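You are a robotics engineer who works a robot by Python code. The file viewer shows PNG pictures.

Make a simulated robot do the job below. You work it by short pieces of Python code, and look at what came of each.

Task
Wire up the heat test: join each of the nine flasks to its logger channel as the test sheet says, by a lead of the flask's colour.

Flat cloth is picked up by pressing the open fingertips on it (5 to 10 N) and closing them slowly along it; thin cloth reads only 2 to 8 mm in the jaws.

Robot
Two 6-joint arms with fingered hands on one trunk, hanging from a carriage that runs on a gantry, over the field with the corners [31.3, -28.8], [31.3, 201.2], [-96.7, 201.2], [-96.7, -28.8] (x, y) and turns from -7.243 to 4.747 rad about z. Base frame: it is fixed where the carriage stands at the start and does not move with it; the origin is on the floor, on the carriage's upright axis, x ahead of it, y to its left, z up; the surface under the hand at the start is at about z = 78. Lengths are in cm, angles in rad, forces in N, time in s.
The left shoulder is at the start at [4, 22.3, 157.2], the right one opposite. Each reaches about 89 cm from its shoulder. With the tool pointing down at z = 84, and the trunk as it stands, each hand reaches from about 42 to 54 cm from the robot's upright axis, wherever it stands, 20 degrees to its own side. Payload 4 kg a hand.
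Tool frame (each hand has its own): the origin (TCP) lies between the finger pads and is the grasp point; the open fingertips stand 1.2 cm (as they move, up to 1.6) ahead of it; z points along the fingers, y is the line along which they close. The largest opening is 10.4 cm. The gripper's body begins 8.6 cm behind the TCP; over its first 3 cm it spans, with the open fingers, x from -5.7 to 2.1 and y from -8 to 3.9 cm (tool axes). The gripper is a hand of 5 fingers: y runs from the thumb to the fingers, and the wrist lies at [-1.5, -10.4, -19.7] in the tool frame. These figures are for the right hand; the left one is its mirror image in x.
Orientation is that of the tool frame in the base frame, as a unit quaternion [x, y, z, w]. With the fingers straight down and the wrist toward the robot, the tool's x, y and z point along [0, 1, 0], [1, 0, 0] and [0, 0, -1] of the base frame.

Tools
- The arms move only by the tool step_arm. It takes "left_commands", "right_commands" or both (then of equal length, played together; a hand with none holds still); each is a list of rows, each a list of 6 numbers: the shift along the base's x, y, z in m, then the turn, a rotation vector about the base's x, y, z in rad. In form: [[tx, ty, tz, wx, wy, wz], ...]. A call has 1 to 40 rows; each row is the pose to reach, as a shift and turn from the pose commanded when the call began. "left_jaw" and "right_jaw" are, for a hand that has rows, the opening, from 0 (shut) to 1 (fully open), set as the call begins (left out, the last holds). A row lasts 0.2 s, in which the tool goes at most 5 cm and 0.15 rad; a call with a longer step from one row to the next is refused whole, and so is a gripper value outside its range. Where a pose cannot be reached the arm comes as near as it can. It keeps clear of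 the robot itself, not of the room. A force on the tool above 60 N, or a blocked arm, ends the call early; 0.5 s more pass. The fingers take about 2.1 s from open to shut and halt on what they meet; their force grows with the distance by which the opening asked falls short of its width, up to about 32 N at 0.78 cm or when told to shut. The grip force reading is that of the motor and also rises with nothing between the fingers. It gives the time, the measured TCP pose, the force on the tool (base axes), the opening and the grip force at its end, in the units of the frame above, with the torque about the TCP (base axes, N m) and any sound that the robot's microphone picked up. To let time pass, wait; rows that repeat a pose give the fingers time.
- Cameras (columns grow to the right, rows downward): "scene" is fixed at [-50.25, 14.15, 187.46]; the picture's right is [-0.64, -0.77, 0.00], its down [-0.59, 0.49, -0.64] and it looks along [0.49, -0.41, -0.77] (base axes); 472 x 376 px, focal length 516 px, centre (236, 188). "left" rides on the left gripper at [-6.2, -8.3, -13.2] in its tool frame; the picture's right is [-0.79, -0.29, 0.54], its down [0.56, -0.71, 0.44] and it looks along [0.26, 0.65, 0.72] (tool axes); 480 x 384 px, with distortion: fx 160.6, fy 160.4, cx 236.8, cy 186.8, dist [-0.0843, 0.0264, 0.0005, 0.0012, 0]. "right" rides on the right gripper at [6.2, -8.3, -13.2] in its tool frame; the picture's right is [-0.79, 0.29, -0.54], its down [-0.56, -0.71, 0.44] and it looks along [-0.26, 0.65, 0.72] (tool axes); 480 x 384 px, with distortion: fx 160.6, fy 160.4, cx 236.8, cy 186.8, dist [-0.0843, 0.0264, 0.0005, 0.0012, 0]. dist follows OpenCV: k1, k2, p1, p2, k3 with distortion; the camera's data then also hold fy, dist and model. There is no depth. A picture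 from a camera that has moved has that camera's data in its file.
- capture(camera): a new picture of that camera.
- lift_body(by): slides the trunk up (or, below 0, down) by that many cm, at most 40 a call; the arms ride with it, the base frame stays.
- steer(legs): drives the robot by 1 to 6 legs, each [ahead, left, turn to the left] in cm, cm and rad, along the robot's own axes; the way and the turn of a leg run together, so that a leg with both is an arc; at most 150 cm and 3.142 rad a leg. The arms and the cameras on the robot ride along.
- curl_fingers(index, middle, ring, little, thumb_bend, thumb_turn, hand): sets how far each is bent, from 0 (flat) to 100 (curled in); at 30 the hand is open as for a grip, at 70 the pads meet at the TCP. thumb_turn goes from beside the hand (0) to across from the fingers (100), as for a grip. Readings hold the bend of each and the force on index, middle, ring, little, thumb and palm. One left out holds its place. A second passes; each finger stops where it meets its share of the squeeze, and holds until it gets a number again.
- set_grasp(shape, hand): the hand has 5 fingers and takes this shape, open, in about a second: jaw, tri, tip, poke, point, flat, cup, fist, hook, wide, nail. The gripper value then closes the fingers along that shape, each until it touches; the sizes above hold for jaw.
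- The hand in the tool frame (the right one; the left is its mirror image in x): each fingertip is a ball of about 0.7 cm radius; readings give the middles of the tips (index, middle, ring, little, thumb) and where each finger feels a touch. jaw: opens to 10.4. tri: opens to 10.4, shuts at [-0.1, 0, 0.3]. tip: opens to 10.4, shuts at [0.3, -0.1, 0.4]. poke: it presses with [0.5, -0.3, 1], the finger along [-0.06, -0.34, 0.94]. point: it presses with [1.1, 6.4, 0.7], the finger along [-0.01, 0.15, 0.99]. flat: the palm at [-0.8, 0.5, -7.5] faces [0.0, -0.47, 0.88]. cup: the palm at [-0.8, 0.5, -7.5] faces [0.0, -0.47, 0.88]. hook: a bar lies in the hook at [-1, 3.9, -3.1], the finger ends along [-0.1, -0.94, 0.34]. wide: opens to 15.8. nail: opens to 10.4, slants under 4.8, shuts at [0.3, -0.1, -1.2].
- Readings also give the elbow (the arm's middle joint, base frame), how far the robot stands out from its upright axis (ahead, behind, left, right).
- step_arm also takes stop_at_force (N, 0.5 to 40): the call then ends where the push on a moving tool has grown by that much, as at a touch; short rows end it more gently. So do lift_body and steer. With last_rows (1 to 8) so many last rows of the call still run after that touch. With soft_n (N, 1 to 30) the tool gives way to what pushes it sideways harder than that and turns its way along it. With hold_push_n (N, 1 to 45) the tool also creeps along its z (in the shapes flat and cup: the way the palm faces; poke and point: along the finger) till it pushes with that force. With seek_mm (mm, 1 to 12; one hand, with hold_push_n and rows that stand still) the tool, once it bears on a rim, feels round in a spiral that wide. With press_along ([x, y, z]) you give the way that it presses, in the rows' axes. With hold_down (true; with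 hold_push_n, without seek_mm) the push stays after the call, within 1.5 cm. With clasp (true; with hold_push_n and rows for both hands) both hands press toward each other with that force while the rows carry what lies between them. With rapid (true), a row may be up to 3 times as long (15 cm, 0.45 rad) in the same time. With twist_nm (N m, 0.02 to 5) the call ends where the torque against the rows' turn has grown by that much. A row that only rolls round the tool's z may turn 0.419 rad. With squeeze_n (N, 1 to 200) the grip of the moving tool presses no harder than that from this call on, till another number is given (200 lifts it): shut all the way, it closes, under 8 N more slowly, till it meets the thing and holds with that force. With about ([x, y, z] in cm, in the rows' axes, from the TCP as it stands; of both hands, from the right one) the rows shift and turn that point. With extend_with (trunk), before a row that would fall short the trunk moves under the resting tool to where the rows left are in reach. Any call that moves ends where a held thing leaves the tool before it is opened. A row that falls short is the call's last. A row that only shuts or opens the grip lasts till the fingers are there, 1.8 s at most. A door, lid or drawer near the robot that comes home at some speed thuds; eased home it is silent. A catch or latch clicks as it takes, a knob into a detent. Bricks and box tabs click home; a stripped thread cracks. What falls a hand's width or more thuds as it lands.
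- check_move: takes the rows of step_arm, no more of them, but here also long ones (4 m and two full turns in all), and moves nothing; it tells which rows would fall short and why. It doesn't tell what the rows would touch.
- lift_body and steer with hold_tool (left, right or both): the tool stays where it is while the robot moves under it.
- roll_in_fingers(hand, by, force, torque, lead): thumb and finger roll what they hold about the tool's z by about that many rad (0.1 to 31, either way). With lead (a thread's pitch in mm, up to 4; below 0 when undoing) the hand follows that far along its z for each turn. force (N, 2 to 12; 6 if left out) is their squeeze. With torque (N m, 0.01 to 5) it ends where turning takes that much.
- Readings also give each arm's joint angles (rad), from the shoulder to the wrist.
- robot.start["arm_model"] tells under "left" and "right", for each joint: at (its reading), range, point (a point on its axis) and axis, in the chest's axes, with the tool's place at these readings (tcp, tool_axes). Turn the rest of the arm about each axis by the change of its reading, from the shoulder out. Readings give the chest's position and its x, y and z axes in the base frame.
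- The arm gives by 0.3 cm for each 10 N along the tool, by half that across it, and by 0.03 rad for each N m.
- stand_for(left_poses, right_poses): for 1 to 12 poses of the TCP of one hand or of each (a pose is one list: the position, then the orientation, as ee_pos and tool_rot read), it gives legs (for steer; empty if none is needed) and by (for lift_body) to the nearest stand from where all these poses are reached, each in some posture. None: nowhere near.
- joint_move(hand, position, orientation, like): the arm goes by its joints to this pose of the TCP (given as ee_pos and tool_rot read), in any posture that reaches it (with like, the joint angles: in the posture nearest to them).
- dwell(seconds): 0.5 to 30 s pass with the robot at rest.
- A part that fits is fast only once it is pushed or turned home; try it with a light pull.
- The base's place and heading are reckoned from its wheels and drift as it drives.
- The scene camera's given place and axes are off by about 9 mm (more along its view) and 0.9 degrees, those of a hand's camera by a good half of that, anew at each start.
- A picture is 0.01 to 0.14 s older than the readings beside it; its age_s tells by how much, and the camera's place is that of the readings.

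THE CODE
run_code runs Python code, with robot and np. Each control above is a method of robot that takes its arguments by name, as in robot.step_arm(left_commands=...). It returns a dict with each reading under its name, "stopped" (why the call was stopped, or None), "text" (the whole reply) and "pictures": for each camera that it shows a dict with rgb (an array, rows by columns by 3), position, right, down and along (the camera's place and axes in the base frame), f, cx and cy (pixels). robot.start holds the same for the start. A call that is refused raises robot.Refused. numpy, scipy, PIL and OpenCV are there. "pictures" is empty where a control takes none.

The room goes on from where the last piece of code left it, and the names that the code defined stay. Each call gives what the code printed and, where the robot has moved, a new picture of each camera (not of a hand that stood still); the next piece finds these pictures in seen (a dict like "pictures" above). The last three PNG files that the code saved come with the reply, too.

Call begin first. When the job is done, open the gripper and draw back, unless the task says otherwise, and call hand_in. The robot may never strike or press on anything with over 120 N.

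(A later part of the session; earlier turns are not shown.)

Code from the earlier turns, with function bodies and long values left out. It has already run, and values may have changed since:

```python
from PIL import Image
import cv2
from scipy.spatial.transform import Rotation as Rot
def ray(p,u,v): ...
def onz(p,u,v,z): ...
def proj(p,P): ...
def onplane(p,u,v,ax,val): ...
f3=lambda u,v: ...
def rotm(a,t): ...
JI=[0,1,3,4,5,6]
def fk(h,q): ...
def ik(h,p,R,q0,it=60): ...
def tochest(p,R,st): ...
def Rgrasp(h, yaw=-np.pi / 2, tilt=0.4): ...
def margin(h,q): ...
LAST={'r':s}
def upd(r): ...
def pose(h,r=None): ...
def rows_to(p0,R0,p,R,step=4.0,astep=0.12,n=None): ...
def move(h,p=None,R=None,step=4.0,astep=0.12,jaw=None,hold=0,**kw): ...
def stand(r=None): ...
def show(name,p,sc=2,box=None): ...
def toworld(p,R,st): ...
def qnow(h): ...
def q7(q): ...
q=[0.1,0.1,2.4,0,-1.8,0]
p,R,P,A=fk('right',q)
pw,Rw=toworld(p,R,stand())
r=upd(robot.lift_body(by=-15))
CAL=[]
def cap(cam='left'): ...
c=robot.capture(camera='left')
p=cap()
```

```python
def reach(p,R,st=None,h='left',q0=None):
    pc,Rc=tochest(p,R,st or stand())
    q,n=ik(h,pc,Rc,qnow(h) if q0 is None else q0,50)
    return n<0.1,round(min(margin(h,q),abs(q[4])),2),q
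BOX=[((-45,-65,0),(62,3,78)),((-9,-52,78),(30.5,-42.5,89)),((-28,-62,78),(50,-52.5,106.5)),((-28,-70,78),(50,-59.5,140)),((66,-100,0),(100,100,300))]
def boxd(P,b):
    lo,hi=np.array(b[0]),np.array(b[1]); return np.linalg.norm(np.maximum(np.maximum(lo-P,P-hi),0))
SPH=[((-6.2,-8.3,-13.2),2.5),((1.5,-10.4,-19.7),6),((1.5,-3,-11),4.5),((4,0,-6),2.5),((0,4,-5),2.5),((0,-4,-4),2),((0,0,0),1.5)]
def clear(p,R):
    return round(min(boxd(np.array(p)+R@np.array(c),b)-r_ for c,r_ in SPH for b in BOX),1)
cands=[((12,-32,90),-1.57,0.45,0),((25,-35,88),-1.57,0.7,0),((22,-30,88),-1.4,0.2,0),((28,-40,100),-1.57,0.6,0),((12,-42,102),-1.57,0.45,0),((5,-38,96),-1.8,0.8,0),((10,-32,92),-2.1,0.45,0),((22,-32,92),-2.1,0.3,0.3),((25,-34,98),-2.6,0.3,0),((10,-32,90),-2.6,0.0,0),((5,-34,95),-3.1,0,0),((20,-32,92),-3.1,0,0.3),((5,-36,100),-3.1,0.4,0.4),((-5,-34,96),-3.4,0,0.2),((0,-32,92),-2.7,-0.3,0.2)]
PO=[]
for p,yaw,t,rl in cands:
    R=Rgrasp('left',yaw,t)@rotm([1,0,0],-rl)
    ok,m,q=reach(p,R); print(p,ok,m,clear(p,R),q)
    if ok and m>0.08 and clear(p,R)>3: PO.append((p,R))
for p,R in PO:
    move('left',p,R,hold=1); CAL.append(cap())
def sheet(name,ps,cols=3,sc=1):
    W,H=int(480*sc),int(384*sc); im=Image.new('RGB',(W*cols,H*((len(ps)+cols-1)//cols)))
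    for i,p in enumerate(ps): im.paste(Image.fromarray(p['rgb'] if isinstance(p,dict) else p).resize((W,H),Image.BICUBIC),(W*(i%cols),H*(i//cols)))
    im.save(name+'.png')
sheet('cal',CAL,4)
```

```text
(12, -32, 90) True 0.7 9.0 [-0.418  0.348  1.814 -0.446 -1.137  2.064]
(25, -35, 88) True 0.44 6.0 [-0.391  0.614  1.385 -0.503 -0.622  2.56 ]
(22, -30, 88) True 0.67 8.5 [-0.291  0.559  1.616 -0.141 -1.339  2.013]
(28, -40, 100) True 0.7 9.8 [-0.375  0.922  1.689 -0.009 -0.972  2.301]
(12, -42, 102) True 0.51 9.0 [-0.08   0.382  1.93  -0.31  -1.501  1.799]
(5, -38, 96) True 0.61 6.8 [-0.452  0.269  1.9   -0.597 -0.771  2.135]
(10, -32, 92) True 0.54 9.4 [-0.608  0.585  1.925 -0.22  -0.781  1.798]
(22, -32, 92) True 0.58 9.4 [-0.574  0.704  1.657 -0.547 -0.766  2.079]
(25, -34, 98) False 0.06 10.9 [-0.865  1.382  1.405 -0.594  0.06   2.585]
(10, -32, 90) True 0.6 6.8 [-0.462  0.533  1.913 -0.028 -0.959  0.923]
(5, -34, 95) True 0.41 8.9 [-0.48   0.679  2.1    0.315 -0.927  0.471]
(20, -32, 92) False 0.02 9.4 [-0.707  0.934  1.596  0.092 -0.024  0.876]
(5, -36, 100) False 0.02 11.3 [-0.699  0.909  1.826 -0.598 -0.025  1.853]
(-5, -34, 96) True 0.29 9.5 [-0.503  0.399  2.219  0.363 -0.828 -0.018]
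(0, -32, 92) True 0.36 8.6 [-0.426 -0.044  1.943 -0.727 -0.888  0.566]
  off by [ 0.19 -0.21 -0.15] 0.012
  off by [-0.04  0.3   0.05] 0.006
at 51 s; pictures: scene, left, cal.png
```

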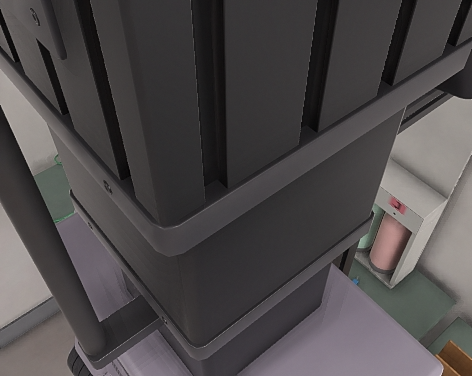

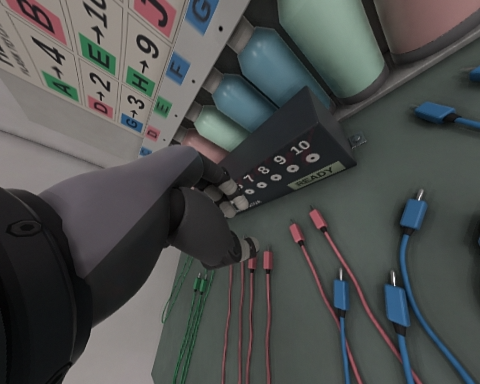

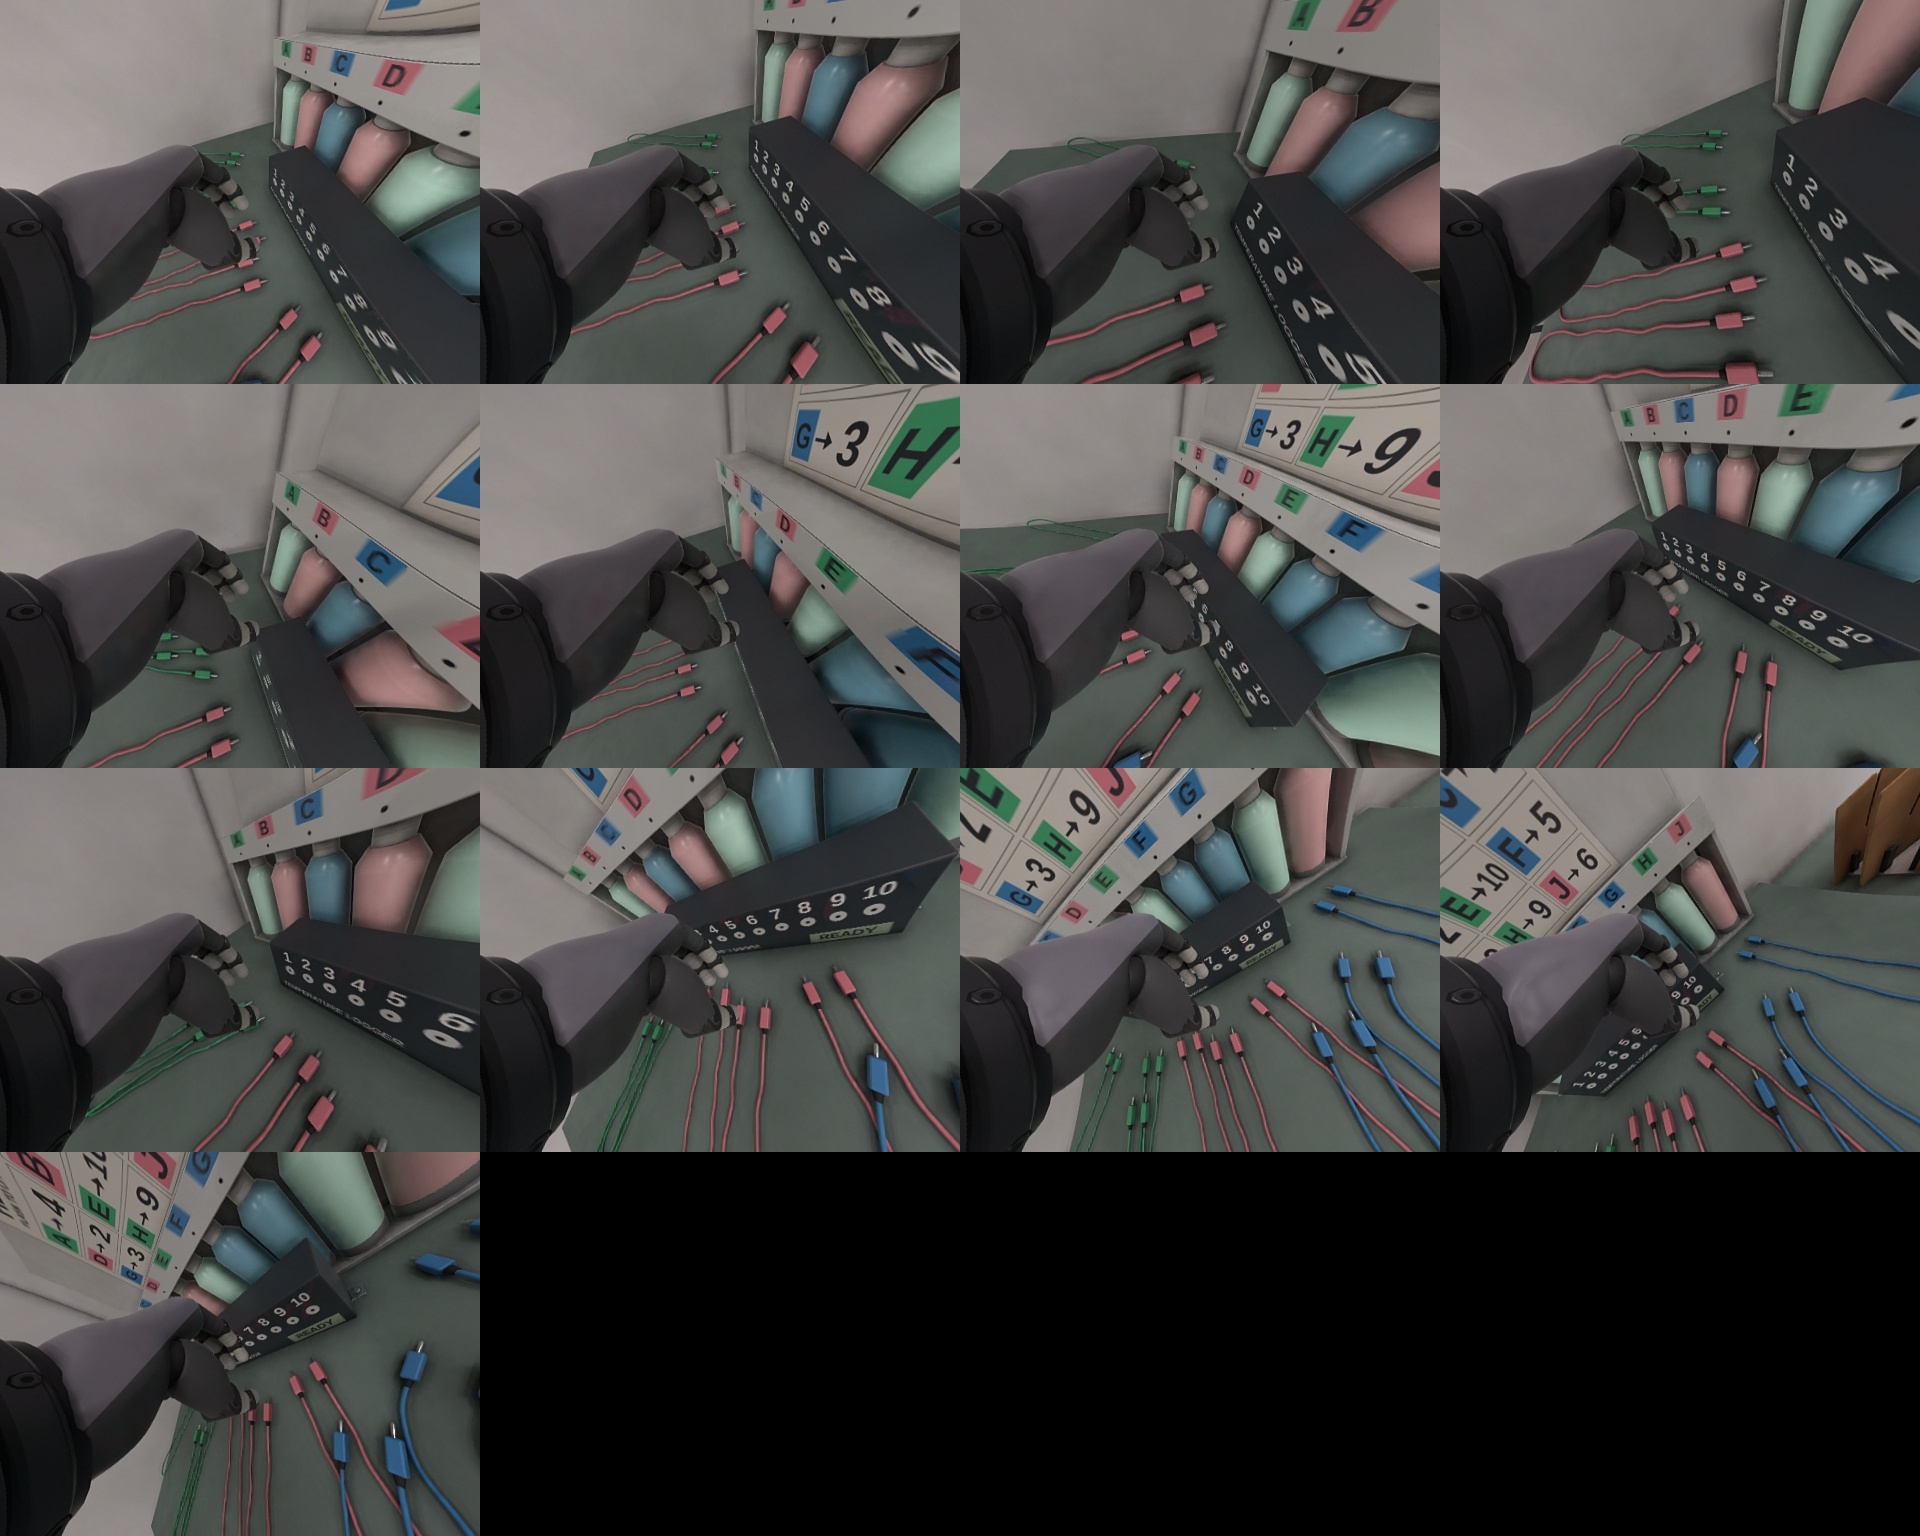

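```python
def rect(p,o,eu,ev,w,h,res):
    # image of a plane patch: origin o (top-left), axes eu, ev, size w,h cm, res px/cm
    U,V=np.meshgrid((np.arange(int(w*res))+.5)/res,(np.arange(int(h*res))+.5)/res)
    P=np.array(o,float)+U[...,None]*np.array(eu,float)+V[...,None]*np.array(ev,float)
    P=P.reshape(-1,3); uv=proj(p,P); D=P-p['position']; z=D@p['along']
    uv[z<0.4*np.linalg.norm(D,axis=1)]=-10
    uv=uv.reshape(U.shape+(2,)).astype(np.float32)
    return cv2.remap(p['rgb'],uv[...,0],uv[...,1],cv2.INTER_CUBIC)
ims=[]
for p in CAL:
    a=rect(p,(30,-43,87),(-1,0,0),(0,0,-1),40,6,15); b=rect(p,(48,-53,104.4),(-1,0,0),(0,0,-1),75,6,15)
    im=np.hstack([a,b]).copy(); im[int(3.45*15),:600:4]=(255,255,0); im[45,600::4]=(255,255,0)
    for k in range(10): im[::4,int((30-(26.3-3.42*k))*15)]=(255,255,0)
    for k in range(9): im[::4,600+int((48-(43-8.04*k))*15)]=(255,255,0)
    ims.append(im)
Image.fromarray(np.vstack(ims)).save('rect.png')
```

```text
at 51 s; pictures: rect.png
```

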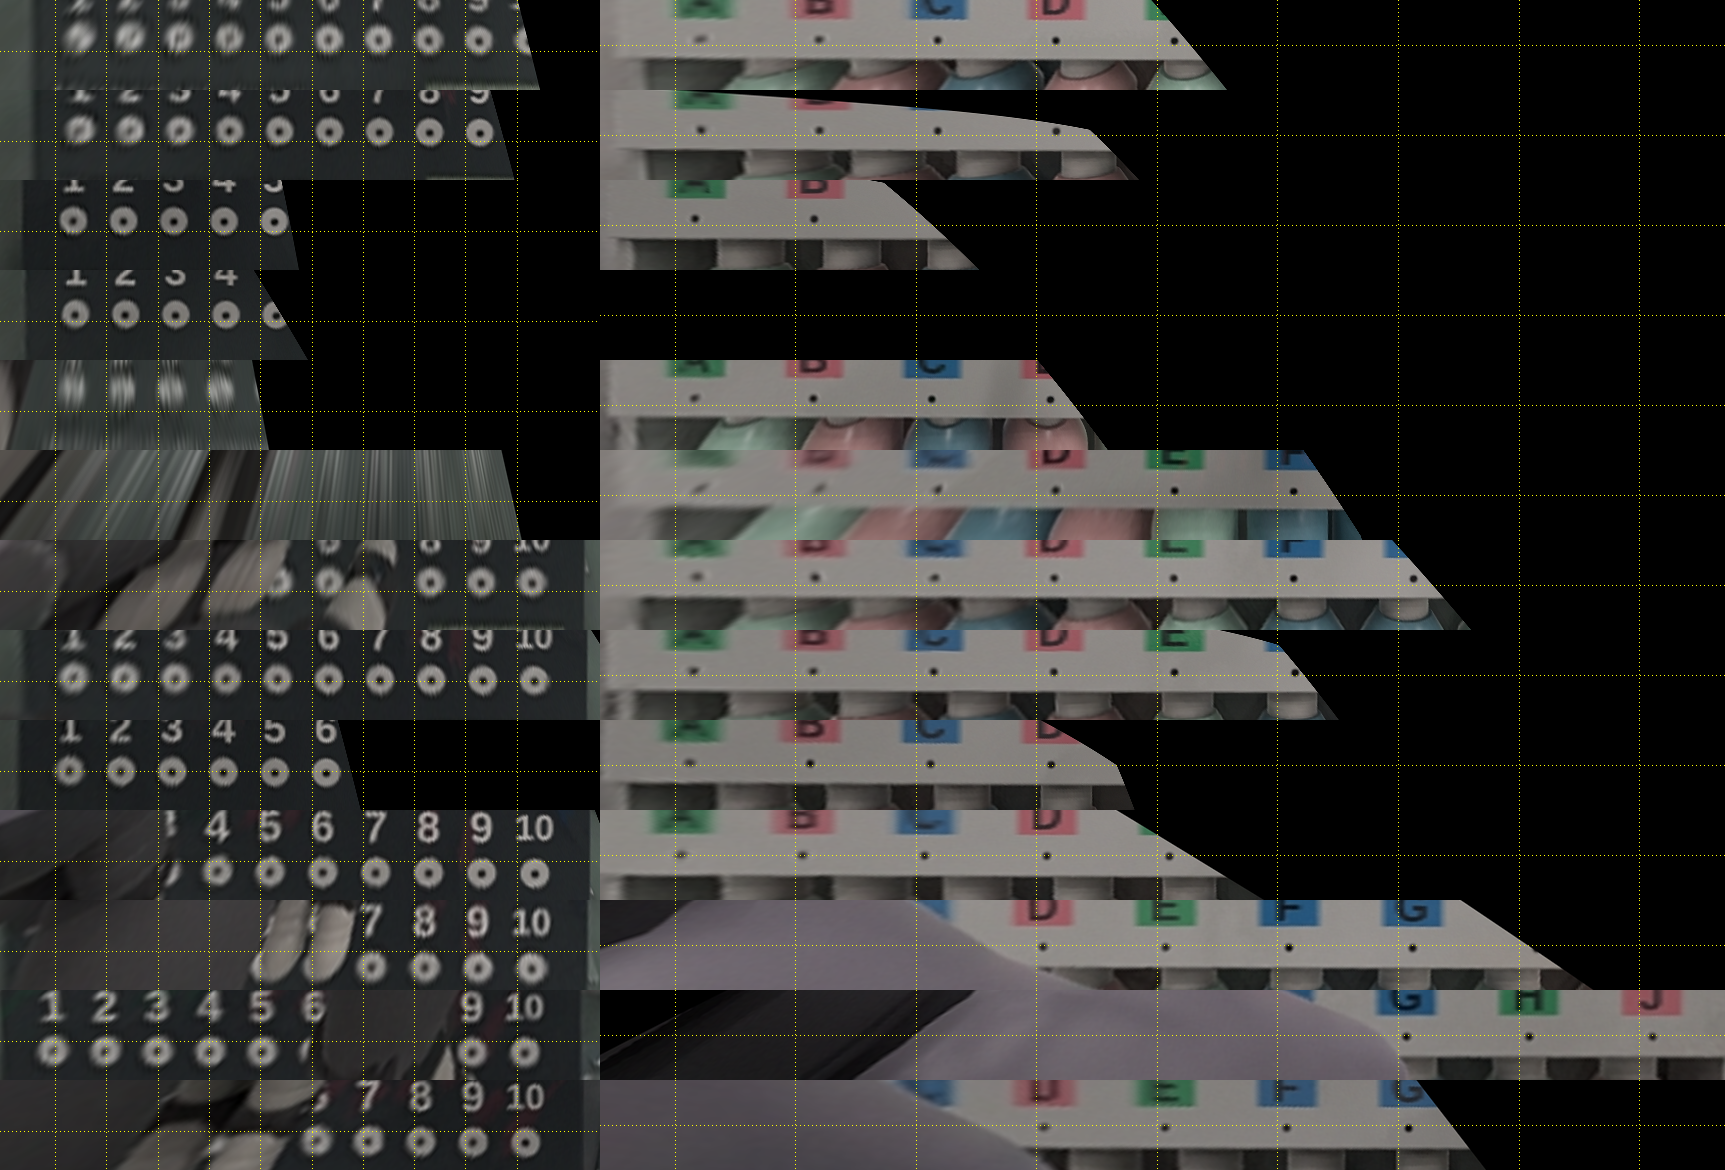

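```python
from scipy.optimize import least_squares
RES=15
def mk_t(kind):
    n=int((1.25 if kind=='ring' else 0.75)*RES); y,x=np.mgrid[-n:n+1,-n:n+1]/RES; r=np.hypot(x,y)
    t=((r<0.9)&(r>0.26)).astype(np.float32) if kind=='ring' else (r>0.27).astype(np.float32)
    return cv2.GaussianBlur(t,(0,0),1.5)
TT={k:mk_t(k) for k in ('ring','dot')}
def detect(p,P,kind,rad=1.6,eu=(-1,0,0)):
    t=TT[kind]; n=t.shape[0]//2; m=int(rad*RES); N=2*(n+m)+1; w=(N+0.01)/RES
    eu=np.array(eu,float); ev=np.array([0,0,-1.]); o=np.array(P)-(eu+ev)*(N/2/RES)
    uv=proj(p,P)[0]; D=np.array(P)-p['position']
    if D@p['along']<0.45*np.linalg.norm(D) or not(6<uv[0]<474 and 6<uv[1]<378): return None
    im=rect(p,o,eu,ev,w,w,RES).astype(np.float32).mean(2)
    c=cv2.matchTemplate(im,t,cv2.TM_CCOEFF_NORMED); j,i=np.unravel_index(c.argmax(),c.shape)
    if min(i,j)==0 or max(i,j)==c.shape[0]-1: return None
    di=0.5*(c[j,i-1]-c[j,i+1])/(c[j,i-1]-2*c[j,i]+c[j,i+1]); dj=0.5*(c[j-1,i]-c[j+1,i])/(c[j-1,i]-2*c[j,i]+c[j+1,i])
    Q=np.array(P)+eu*(i+di-m)/RES+ev*(j+dj-m)/RES
    return proj(p,Q)[0],float(c[j,i]),Q
NAMES=[str(k) for k in range(1,11)]+list('ABCDEFGHJ')
LM0={**{str(k+1):np.array([25.3-3.4*k,-43,83.6]) for k in range(10)},**{n:np.array([41.8-8*k,-53,101.5]) for k,n in enumerate('ABCDEFGHJ')}}
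OBS=[]
for i,p in enumerate(CAL):
    l=''
    for n,P in LM0.items():
        d=detect(p,P,'ring' if n.isdigit() else 'dot')
        if d and d[1]>0.8: OBS.append((i,n,d[0])); l+=' %s:%.2f'%(n,d[1])
    print(i,l)
def mount_nom(p):
    Rc=np.stack([p['right'],p['down'],p['along']],1); return p['tR'].T@(p['position']-p['tp']),p['tR'].T@Rc
MN=[mount_nom(p) for p in CAL]
print(np.array([m[0] for m in MN]))
mp0=np.mean([m[0] for m in MN],0); mR0=Rot.from_matrix([m[1] for m in MN]).mean().as_matrix()
def withmount(p,mp,mR,dp=np.zeros(6)):
    tR=Rot.from_rotvec(dp[3:]).as_matrix()@p['tR']; tp=p['tp']+dp[:3]
    q=dict(p); q['position']=tp+tR@mp; Rc=tR@mR; q['right'],q['down'],q['along']=Rc.T; return q
def lms(x):
    d={}
    for k in range(10): d[str(k+1)]=x[0:3]-k*x[3]*np.array([np.cos(x[4]),np.sin(x[4]),0])
    for k,n in enumerate('ABCDEFGHJ'): d[n]=x[5:8]-k*x[8]*np.array([np.cos(x[9]),np.sin(x[9]),0])
    return d
def resid(x):
    mp=mp0+x[:3]; mR=mR0@Rot.from_rotvec(x[3:6]).as_matrix(); L=lms(x[6:16]); dp=x[16:].reshape(-1,6)
    cs=[withmount(p,mp,mR,dp[i]) for i,p in enumerate(CAL)]
    r=[(proj(cs[i],L[n])[0]-uv)/0.25 for i,n,uv in OBS]
    return np.r_[np.concatenate(r),(dp/np.array([.04]*3+[.0015]*3)).ravel(),x[:3]/0.6,x[3:6]/0.012]
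x0=np.r_[np.zeros(6),25.3,-43,83.6,3.4,0,41.8,-53,101.5,8,0,np.zeros(6*len(CAL))]
sol=least_squares(resid,x0,loss='soft_l1',f_scale=2,x_scale='jac')
x=sol.x; cov=np.linalg.inv(sol.jac.T@sol.jac); sd=np.sqrt(np.diag(cov))
print('mount',x[:6],sd[:6]); print('lm',x[6:16],sd[6:16]); print('rms px',np.sqrt(np.mean((resid(x)[:2*len(OBS)]*.25)**2))); print(x[16:].reshape(-1,6))
```

```text
0  1:0.88 2:0.92 3:0.95 4:0.96 5:0.97 6:0.98 7:0.98 8:0.98 9:0.98 A:0.90 B:0.98 C:0.98 D:0.98
1  1:0.95 2:0.96 3:0.97 4:0.99 5:0.99 6:0.98 7:0.99 8:0.98 9:0.98 A:0.98 B:0.98 C:0.98
2  1:0.99 2:0.99 3:0.98 4:0.98 5:0.97 A:0.99 B:0.98
3  1:0.98 2:0.98 3:0.98 4:0.98
4  1:0.84 2:0.86 3:0.88 4:0.89 A:0.97 B:0.98 C:0.97 D:0.93
5  A:0.80 B:0.88 C:0.96 D:0.99 E:0.97 F:0.96
6  6:0.89 8:0.98 9:0.98 10:0.97 A:0.92 B:0.97 C:0.97 D:0.98 E:0.99 F:0.97
7  1:0.96 2:0.97 3:0.97 4:0.98 5:0.99 6:0.98 7:0.98 8:0.98 9:0.98 10:0.98 A:0.96 B:0.98 C:0.99 D:0.98 E:0.97
8  1:0.98 2:0.98 3:0.98 4:0.99 5:0.98 6:0.98 A:0.96 B:0.99 C:0.98 D:0.96
9  4:0.97 5:0.96 6:0.96 7:0.97 8:0.97 9:0.96 10:0.96 A:0.93 B:0.97 C:0.98 D:0.98
10  7:0.96 8:0.96 9:0.96 10:0.96 D:0.98 E:0.99 F:0.99 G:0.98
11  1:0.97 2:0.96 3:0.97 4:0.97 5:0.97 9:0.97 10:0.97 G:0.98 H:0.98 J:0.98
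12  6:0.96 7:0.96 8:0.97 9:0.97 10:0.97 D:0.96 E:0.99 F:0.98 G:0.98
[[ -6.348  -8.295 -13.028]
 [ -6.234  -8.266 -13.03 ]
 [ -6.121  -8.286 -13.135]
 [ -6.207  -8.244 -13.057]
 [ -6.086  -8.17  -13.028]
 [ -6.036  -8.363 -13.034]
 [ -6.01   -8.321 -13.183]
 [ -6.186  -8.287 -13.137]
 [ -6.09   -8.314 -13.146]
 [ -6.3    -8.391 -13.069]
 [ -6.229  -8.395 -13.038]
 [ -6.122  -8.345 -13.214]
 [ -6.368  -8.37  -13.01 ]]
mount [ 0.139  0.474 -0.661 -0.002 -0.001 -0.003] [0.039 0.035 0.062 0.001 0.001 0.001]
lm [ 25.598 -42.778  84.352   3.402   0.     42.352 -52.743 102.121   8.012   0.001] [0.047 0.048 0.067 0.006 0.001 0.073 0.074 0.064 0.014 0.002]
rms px 0.06824297888946713
[[-0.011 -0.05   0.011 -0.001  0.001  0.   ]
 [ 0.016 -0.034 -0.048  0.001  0.002  0.   ]
 [-0.054 -0.042 -0.011 -0.     0.    -0.001]
 [ 0.1    0.008 -0.006  0.    -0.     0.001]
 [ 0.019  0.014 -0.023  0.001 -0.001 -0.002]
 [ 0.036  0.016 -0.033  0.    -0.    -0.001]
 [-0.056  0.023 -0.059  0.001  0.    -0.   ]
 [ 0.031  0.016  0.075 -0.002 -0.002  0.001]
 [-0.006  0.024  0.038 -0.001  0.    -0.   ]
 [-0.059  0.022  0.045 -0.001  0.     0.   ]
 [-0.01   0.018 -0.013  0.     0.001  0.   ]
 [ 0.013 -0.044  0.067 -0.001 -0.     0.   ]
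 [-0.006  0.013 -0.021  0.001  0.     0.   ]]
at 51 s; pictures: none, as the robot has not moved
```

```python
print(mp0,mR0.T)
def tool_from_pic(p):
    Rc=Rot.from_matrix(np.stack([p['right'],p['down'],p['along']],1)).as_matrix(); tR=Rc@mR0.T
    return p['position']-tR@mp0,tR
for p in CAL:
    p['rp'],p['rR']=p['tp'],p['tR']; p['cp'],p['cR']=tool_from_pic(p)
for w in (0,0.5,1):
    for p in CAL:
        p['tp']=p['rp']*(1-w)+p['cp']*w; p['tR']=Rot.from_matrix([p['rR'],p['cR']]).mean([1-w+1e-9,w+1e-9]).as_matrix()
    sol=least_squares(resid,x0,loss='soft_l1',f_scale=2,x_scale='jac'); x=sol.x
    print(w,'cost',round(sol.cost,1),x[:6],x[6:16],x[16:].reshape(-1,6).std(0)*[1,1,1,10,10,10])
a=[robot.capture(camera='left')['pictures']['left']['position'] for k in range(3)]; print(a)
for k in range(4):
    r=upd(robot.dwell(seconds=0.5)); print(r['left_ee_pos'],r['left_tool_rot'],r['left_force'],r['left_joint angles'],tool_from_pic(robot.capture(camera='left')['pictures']['left'])[0])
```

```text
[ -6.18   -8.311 -13.085] [[-0.79  -0.288  0.542]
 [ 0.557 -0.706  0.437]
 [ 0.257  0.647  0.718]]
0 cost 31.7 [ 0.139  0.474 -0.661 -0.002 -0.001 -0.003] [ 25.598 -42.778  84.352   3.402   0.     42.352 -52.743 102.121   8.012   0.001] [0.042 0.028 0.041 0.009 0.01  0.007]
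0.5 cost 20.0 [ 0.196  0.509 -0.54  -0.003 -0.001 -0.003] [ 25.666 -42.768  84.19    3.405   0.001  42.409 -52.722 101.968   8.012   0.002] [0.04  0.016 0.026 0.005 0.007 0.006]
1 cost 29.3 [ 0.258  0.547 -0.415 -0.003 -0.001 -0.004] [ 25.728 -42.756  84.031   3.407   0.002  42.458 -52.695 101.815   8.01    0.002] [0.053 0.034 0.03  0.006 0.006 0.007]
[array([-13.02, -26.26, 100.99]), array([-13.02, -26.26, 100.99]), array([-13.02, -26.26, 100.99])]
[0.01, -32.07, 92.24] [0.964, 0.199, 0.165, 0.064] [0.1, 0.9, 0.1] [-0.424, -0.044, 0.0, 1.953, -0.714, -0.894, 0.553] [ -0.161 -32.08   92.073]
[0.01, -32.07, 92.24] [0.964, 0.199, 0.165, 0.064] [0.8, 0.1, 0.6] [-0.424, -0.044, 0.0, 1.953, -0.714, -0.894, 0.553] [ -0.163 -32.084  92.072]
[0.01, -32.07, 92.24] [0.964, 0.199, 0.165, 0.064] [-0.5, -0.1, 0.9] [-0.424, -0.042, 0.0, 1.953, -0.714, -0.894, 0.553] [ -0.162 -32.084  92.083]
[0.01, -32.07, 92.24] [0.964, 0.199, 0.165, 0.064] [0.1, 0.5, 0.7] [-0.424, -0.042, 0.0, 1.953, -0.714, -0.894, 0.553] [ -0.163 -32.084  92.082]
at 53 s; pictures: scene
```

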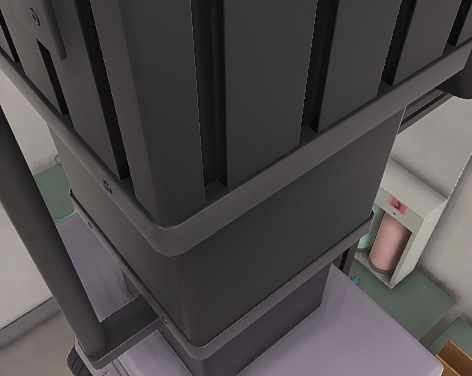

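```python
def avgpose(p):
    p['cp'],p['cR']=tool_from_pic(p)
    p['tp']=(p['rp']+p['cp'])/2; p['tR']=Rot.from_matrix([p['rR'],p['cR']]).mean().as_matrix()
for p in CAL: avgpose(p)
sol=least_squares(resid,x0,loss='soft_l1',f_scale=2,x_scale='jac'); XS=sol.x
MP=mp0+XS[:3]; MR=mR0@Rot.from_rotvec(XS[3:6]).as_matrix(); LM=lms(XS[6:16])
CC=[withmount(p,MP,MR,XS[16:].reshape(-1,6)[i]) for i,p in enumerate(CAL)]
print(MP,LM)
def crop(p,P,half=30,sc=8):
    u,v=proj(p,P)[0]; u,v=int(round(u)),int(round(v))
    im=Image.fromarray(p['rgb']).crop((u-half,v-half,u+half,v+half)).resize((2*half*sc,2*half*sc),Image.BICUBIC)
    return np.array(im),(u-half,v-half)
ims=[]
for i,P in ((3,(13,-31,78.5)),(2,(16.5,-33.8,78.5)),(8,(13,-31,78.5)),(9,(-2.5,-26.5,78.5)),(12,(-7.5,-26.2,78.5)),(12,(-11.8,-34,78.5)),(12,(-17,-45.5,78.5)),(1,(-1.3,-36,78.5))):
    im,o=crop(CC[i],P); ims.append(im); print(i,o,CC[i]['position'])
Image.fromarray(np.vstack([np.hstack(ims[:4]),np.hstack(ims[4:])])).save('plugs.png')
```

```text
[ -5.983  -7.802 -13.625] {'1': array([ 25.666, -42.768,  84.19 ]), '2': array([ 22.261, -42.772,  84.19 ]), '3': array([ 18.856, -42.775,  84.19 ]), '4': array([ 15.451, -42.778,  84.19 ]), '5': array([ 12.046, -42.781,  84.19 ]), '6': array([  8.641, -42.784,  84.19 ]), '7': array([  5.237, -42.787,  84.19 ]), '8': array([  1.832, -42.79 ,  84.19 ]), '9': array([ -1.573, -42.794,  84.19 ]), '10': array([ -4.978, -42.797,  84.19 ]), 'A': array([ 42.409, -52.722, 101.968]), 'B': array([ 34.397, -52.735, 101.968]), 'C': array([ 26.386, -52.748, 101.968]), 'D': array([ 18.374, -52.762, 101.968]), 'E': array([ 10.362, -52.775, 101.968]), 'F': array([  2.351, -52.788, 101.968]), 'G': array([ -5.661, -52.802, 101.968]), 'H': array([-13.673, -52.815, 101.968]), 'J': array([-21.684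, -52.828, 101.968])}
3 (260, 291) [ 14.894 -34.268 102.632]
2 (213, 302) [ 17.498 -31.102 102.196]
8 (292, 316) [ 10.95  -28.54  104.052]
9 (361, 273) [  0.683 -27.998 103.676]
12 (363, 271) [-12.762 -26.586 101.728]
12 (385, 185) [-12.762 -26.586 101.728]
12 (397, 84) [-12.762 -26.586 101.728]
1 (291, 326) [  4.058 -31.491 104.936]
at 53 s; pictures: plugs.png
```

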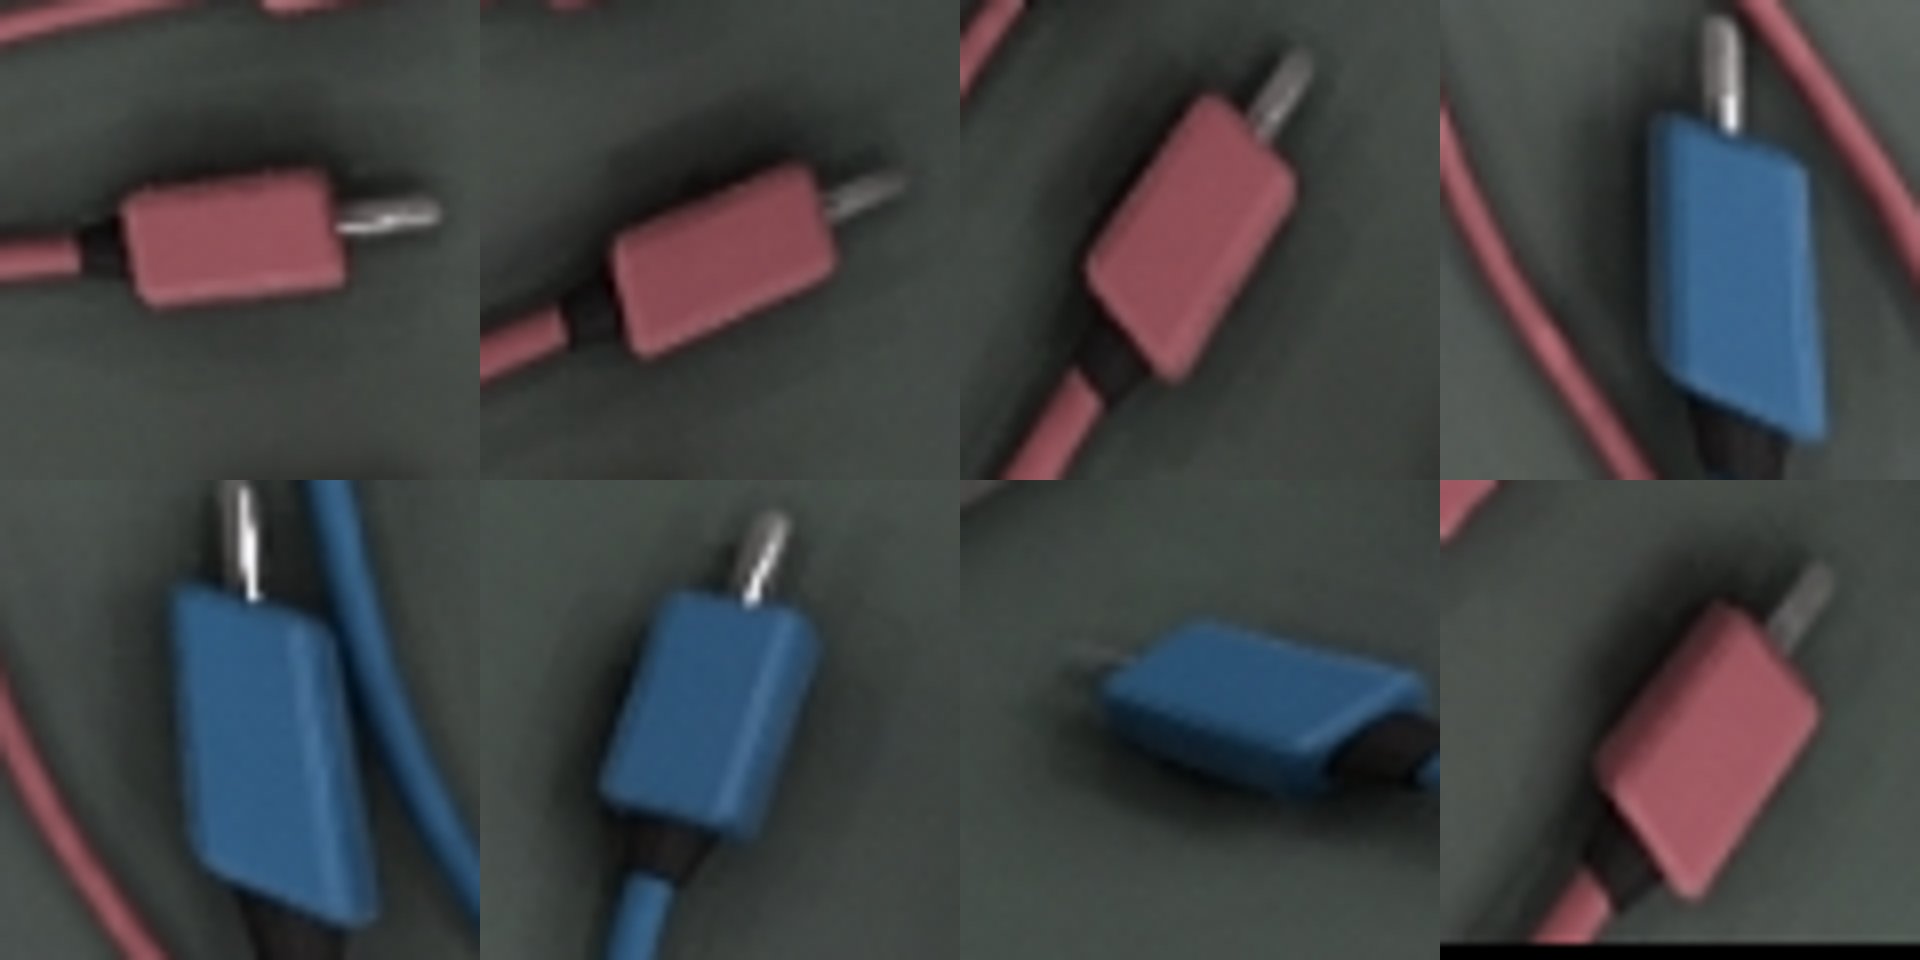

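```python
from scipy.spatial import ConvexHull
from scipy import ndimage as ndi
def colscore(rgb,col):
    a=rgb.astype(np.float32); R_,G_,B_=a[...,0],a[...,1],a[...,2]
    return {'r':R_-G_,'b':B_-R_,'g':G_-R_}[col]
def boxpts(L,W,H,r=0.22):
    c=[]
    for sy in (1,-1):
        for sz in (1,-1):
            for a in (0,np.pi/6,np.pi/3,np.pi/2): c.append((sy*(W/2-r+r*np.cos(a)),sz*(H/2-r+r*np.sin(a))))
    return np.array([(sx*L/2,y,z) for sx in (1,-1) for y,z in c])
def Rplug(yaw,pitch=0,roll=0): return rotm([0,0,1],yaw)@rotm([0,1,0],-pitch)@rotm([1,0,0],roll)
def sdist(uv,pts):
    h=ConvexHull(uv); return (pts@h.equations[:,:2].T+h.equations[:,2]).max(1)
def contour(p,P,col,rad=2.6):
    uv=proj(p,P)[0]; d=np.linalg.norm(np.array(P)-p['position']); 
    ring=proj(p,np.array(P)+rad*np.array([[1,0,0],[-1,0,0],[0,1,0],[0,-1,0],[.7,.7,0],[-.7,.7,0],[.7,-.7,0],[-.7,-.7,0]]))
    u0,v0=np.maximum(ring.min(0).astype(int)-2,0); u1,v1=np.minimum(ring.max(0).astype(int)+3,[480,384])
    sc=colscore(p['rgb'][v0:v1,u0:u1],col); K=4
    big=cv2.resize(sc,None,fx=K,fy=K,interpolation=cv2.INTER_CUBIC)
    cu,cv_=int((uv[0]-u0+.5)*K),int((uv[1]-v0+.5)*K)
    hi=np.percentile(big[max(cv_-8,0):cv_+9,max(cu-8,0):cu+9],70); lo=np.percentile(sc,25)
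    m=big>(lo+0.42*(hi-lo)); lab,n=ndi.label(m)
    w=lab[max(cv_-8,0):cv_+9,max(cu-8,0):cu+9]; w=w[w>0]
    if len(w)==0 or hi-lo<20: return None
    m=(lab==np.bincount(w).argmax()).astype(np.uint8)
    m=cv2.dilate(m,np.array([[0,0,0],[0,1,1],[0,1,1]],np.uint8)[:3,:3])
    c=max(cv2.findContours(m,cv2.RETR_EXTERNAL,cv2.CHAIN_APPROX_NONE)[0],key=len)[:,0,:].astype(float)
    return ((c[::2])/K-.5+[u0,v0])
def fitdims(P,yaw,col,idx):
    cs=[(CC[i],contour(CC[i],P,col)) for i in idx]
    def f(x):
        B=boxpts(*x[4:7])@Rplug(x[3]).T+x[:3]
        return np.concatenate([sdist(proj(p,B),c) for p,c in cs])
    so=least_squares(f,np.r_[P,yaw,3,1.7,1.0],loss='cauchy',f_scale=0.3)
    return so.x,np.median(np.abs(f(so.x)))
for P,yaw,idx in (((13,-31,78.5),-1.57,(0,1,3,8,10,11,5)),((8.8,-30.9,78.5),-1.57,(0,1,5,6,7,9,10,11,12)),((2.5,-34.8,78.5),-1.0,(0,1,6,7,9,10,11,12)),((-1.5,-36,78.5),-1.0,(0,1,6,7,9,10,11,12))):
    print(fitdims(np.array(P),yaw,'r',idx))
```

```text
Traceback (most recent call last):
  File "code15", line 39, in <module>
    print(fitdims(np.array(P),yaw,'r',idx))
          ~~~~~~~^^^^^^^^^^^^^^^^^^^^^^^^^
  File "code15", line 36, in fitdims
    so=least_squares(f,np.r_[P,yaw,3,1.7,1.0],loss='cauchy',f_scale=0.3)
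  File "code15", line 35, in f
    return np.concatenate([sdist(proj(p,B),c) for p,c in cs])
                           ~~~~~^^^^^^^^^^^^^
  File "code15", line 15, in sdist
    h=ConvexHull(uv); return (pts@h.equations[:,:2].T+h.equations[:,2]).max(1)
                              ~~~^~~~~~~~~~~~~~~~~~~~
ValueError: matmul: Input operand 0 does not have enough dimensions (has 0, gufunc core with signature (n?,k),(k,m?)->(n?,m?) requires 1)
at 53 s; pictures: none, as the robot has not moved
```

```python
def fitdims(P,yaw,col,idx):
    cs=[(CC[i],contour(CC[i],P,col)) for i in idx]; cs=[c for c in cs if c[1] is not None]
    def f(x):
        B=boxpts(*x[4:7])@Rplug(x[3]).T+x[:3]
        return np.concatenate([sdist(proj(p,B),c) for p,c in cs])
    so=least_squares(f,np.r_[P,yaw,3,1.7,1.0],loss='cauchy',f_scale=1)
    so=least_squares(f,so.x,loss='cauchy',f_scale=0.3)
    return so.x,np.median(np.abs(f(so.x))),len(cs)
FD=[]
for P,yaw,idx in (((13,-31,78.5),-1.57,(0,1,3,8,10,11,5)),((8.8,-30.9,78.5),-1.57,(0,1,5,6,7,9,10,11,12)),((2.5,-34.8,78.5),-1.0,(0,1,6,7,9,10,11,12)),((-1.5,-36,78.5),-1.0,(0,1,6,7,9,10,11,12))):
    FD.append(fitdims(np.array(P),yaw,'r',idx)); print(FD[-1])
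def topview(p,x0,x1,y0,y1,z,res):
    # picture: right = -x, up = -y (as the robot sees it)
    return rect(p,(x1,y0,z),(-1,0,0),(0,1,0),x1-x0,y1-y0,res)
Image.fromarray(np.hstack([topview(CC[i],-6,22,-40,-22,78.6,30) for i in (9,1)])).save('top.png')
```

```text
(array([ 13.157, -30.909,  78.773,  -1.592,   2.935,   1.311,   1.233]), np.float64(0.196528907971242), 6)
(array([  8.986, -30.847,  78.703,  -1.592,   2.98 ,   1.35 ,   1.24 ]), np.float64(0.16558169806947376), 9)
(array([  2.554, -34.723,  78.771,  -1.223,   2.887,   1.351,   1.053]), np.float64(0.1686911535450868), 8)
(array([ -1.409, -36.113,  78.895,  -1.233,   3.013,   1.419,   0.502]), np.float64(0.19145729230899633), 8)
at 53 s; pictures: top.png
```

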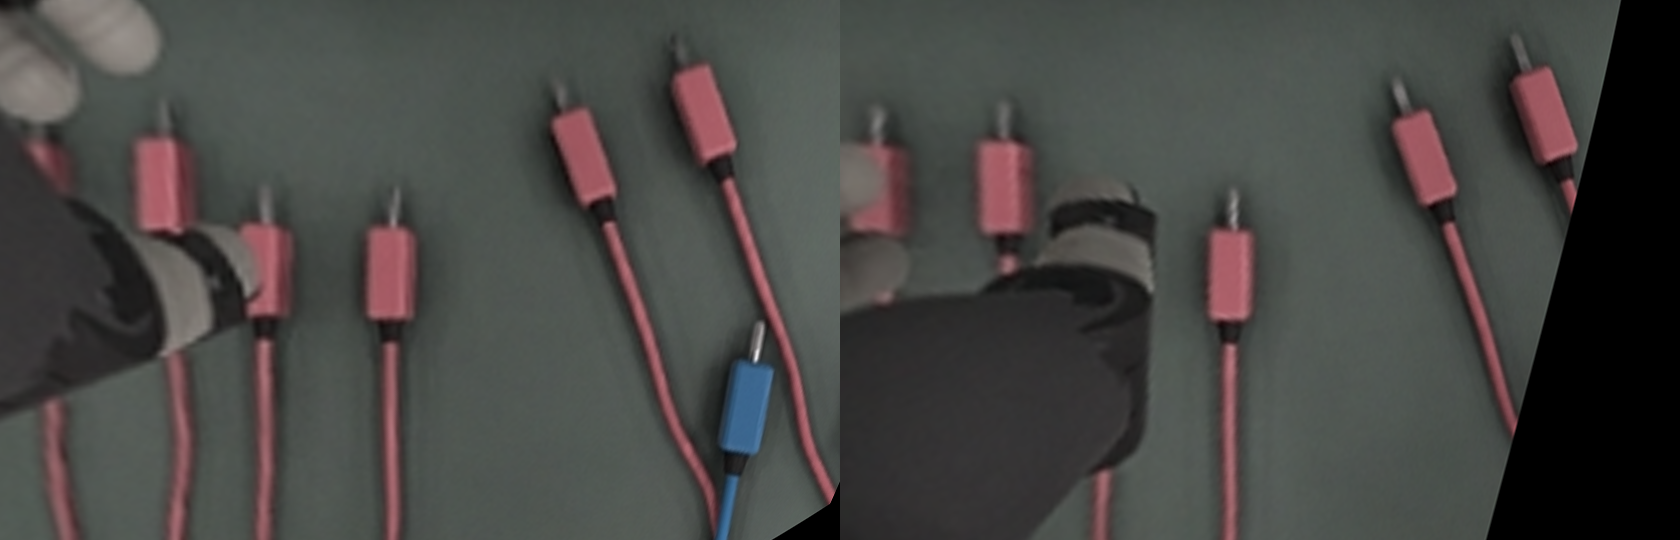

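```python
PL=(3.0,1.3,1.3); PZ=78.7
def cap():
    c=robot.capture(camera='left'); p=dict(c['pictures']['left'])
    p['rp'],p['rR']=pose('left'); avgpose(p); p['tips']=np.array(LAST['r']['left_fingertips'])
    return withmount(p,MP,MR)
def fitplug(p,P,yaw,col,free=False):
    c=contour(p,P,col)
    B0=boxpts(*PL)
    def f(x): return sdist(proj(p,B0@Rplug(x[2]).T+[x[0],x[1],P[2]]),c)
    so=least_squares(f,[P[0],P[1],yaw],loss='cauchy',f_scale=1.5)
    so=least_squares(f,so.x,loss='cauchy',f_scale=0.4)
    e=np.abs(f(so.x))
    return np.array([so.x[0],so.x[1],P[2]]),so.x[2],(round(float(np.median(e)),2),round(float((e<0.6).mean()),2))
def overlay(p,P,R,half=40,sc=6,extra=(),ctr=None):
    im,o=crop(p,P if ctr is None else ctr,half,sc); im=im.copy()
    tf=lambda uv:((np.atleast_2d(uv)-o+.5)*sc-.5)
    uv=tf(proj(p,boxpts(*PL)@R.T+P)); h=uv[ConvexHull(uv).vertices]
    cv2.polylines(im,[np.round(h).astype(np.int32)],True,(255,255,0),1)
    for a in (1.5,2.9):
        q=tf(proj(p,P+R[:,0]*a))[0]; cv2.circle(im,(int(round(q[0])),int(round(q[1]))),3,(0,255,255),1)
    for e in extra:
        q=tf(proj(p,e))[0]; cv2.drawMarker(im,(int(round(q[0])),int(round(q[1]))),(255,0,255),cv2.MARKER_CROSS,9,1)
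    return im
def save(name,*ims): Image.fromarray(np.hstack(ims)).save(name+'.png')
TILT=0.12
Rg=Rgrasp('left',-1.59,TILT)
print(reach((9,-30.7,79.4),Rg),reach((8.6,-41,84.8),Rg))
move('left',(9,-26,90),Rg)
move('left',(9,-25.5,83),Rg,jaw=0.24,hold=2)
p=cap(); P,yaw,e=fitplug(p,np.array([9,-30.85,PZ]),-1.59,'r'); print(P,yaw,e,LAST['r']['left_width'],p['tips'])
save('ov',overlay(p,P,Rplug(yaw),60,6,extra=[p['tp']+p['tR']@t for t in p['tips'][[0,1,4]]]))
```

```text
(np.True_, np.float64(0.57), array([-0.208,  0.167,  1.427, -0.53 , -1.178,  1.839])) (np.True_, np.float64(0.55), array([ 0.06 ,  0.147,  1.343, -0.516, -1.317,  1.709]))
[  8.98  -30.836  78.7  ] -1.5928569969405315 (0.14, 0.94) 2.41 [[-0.67  1.97  0.39]
 [ 0.99  2.    0.35]
 [ 2.58 -0.69 -5.45]
 [ 4.28 -0.99 -6.07]
 [ 0.01 -2.02  0.26]]
at 57 s; pictures: scene, left, ov.png
```

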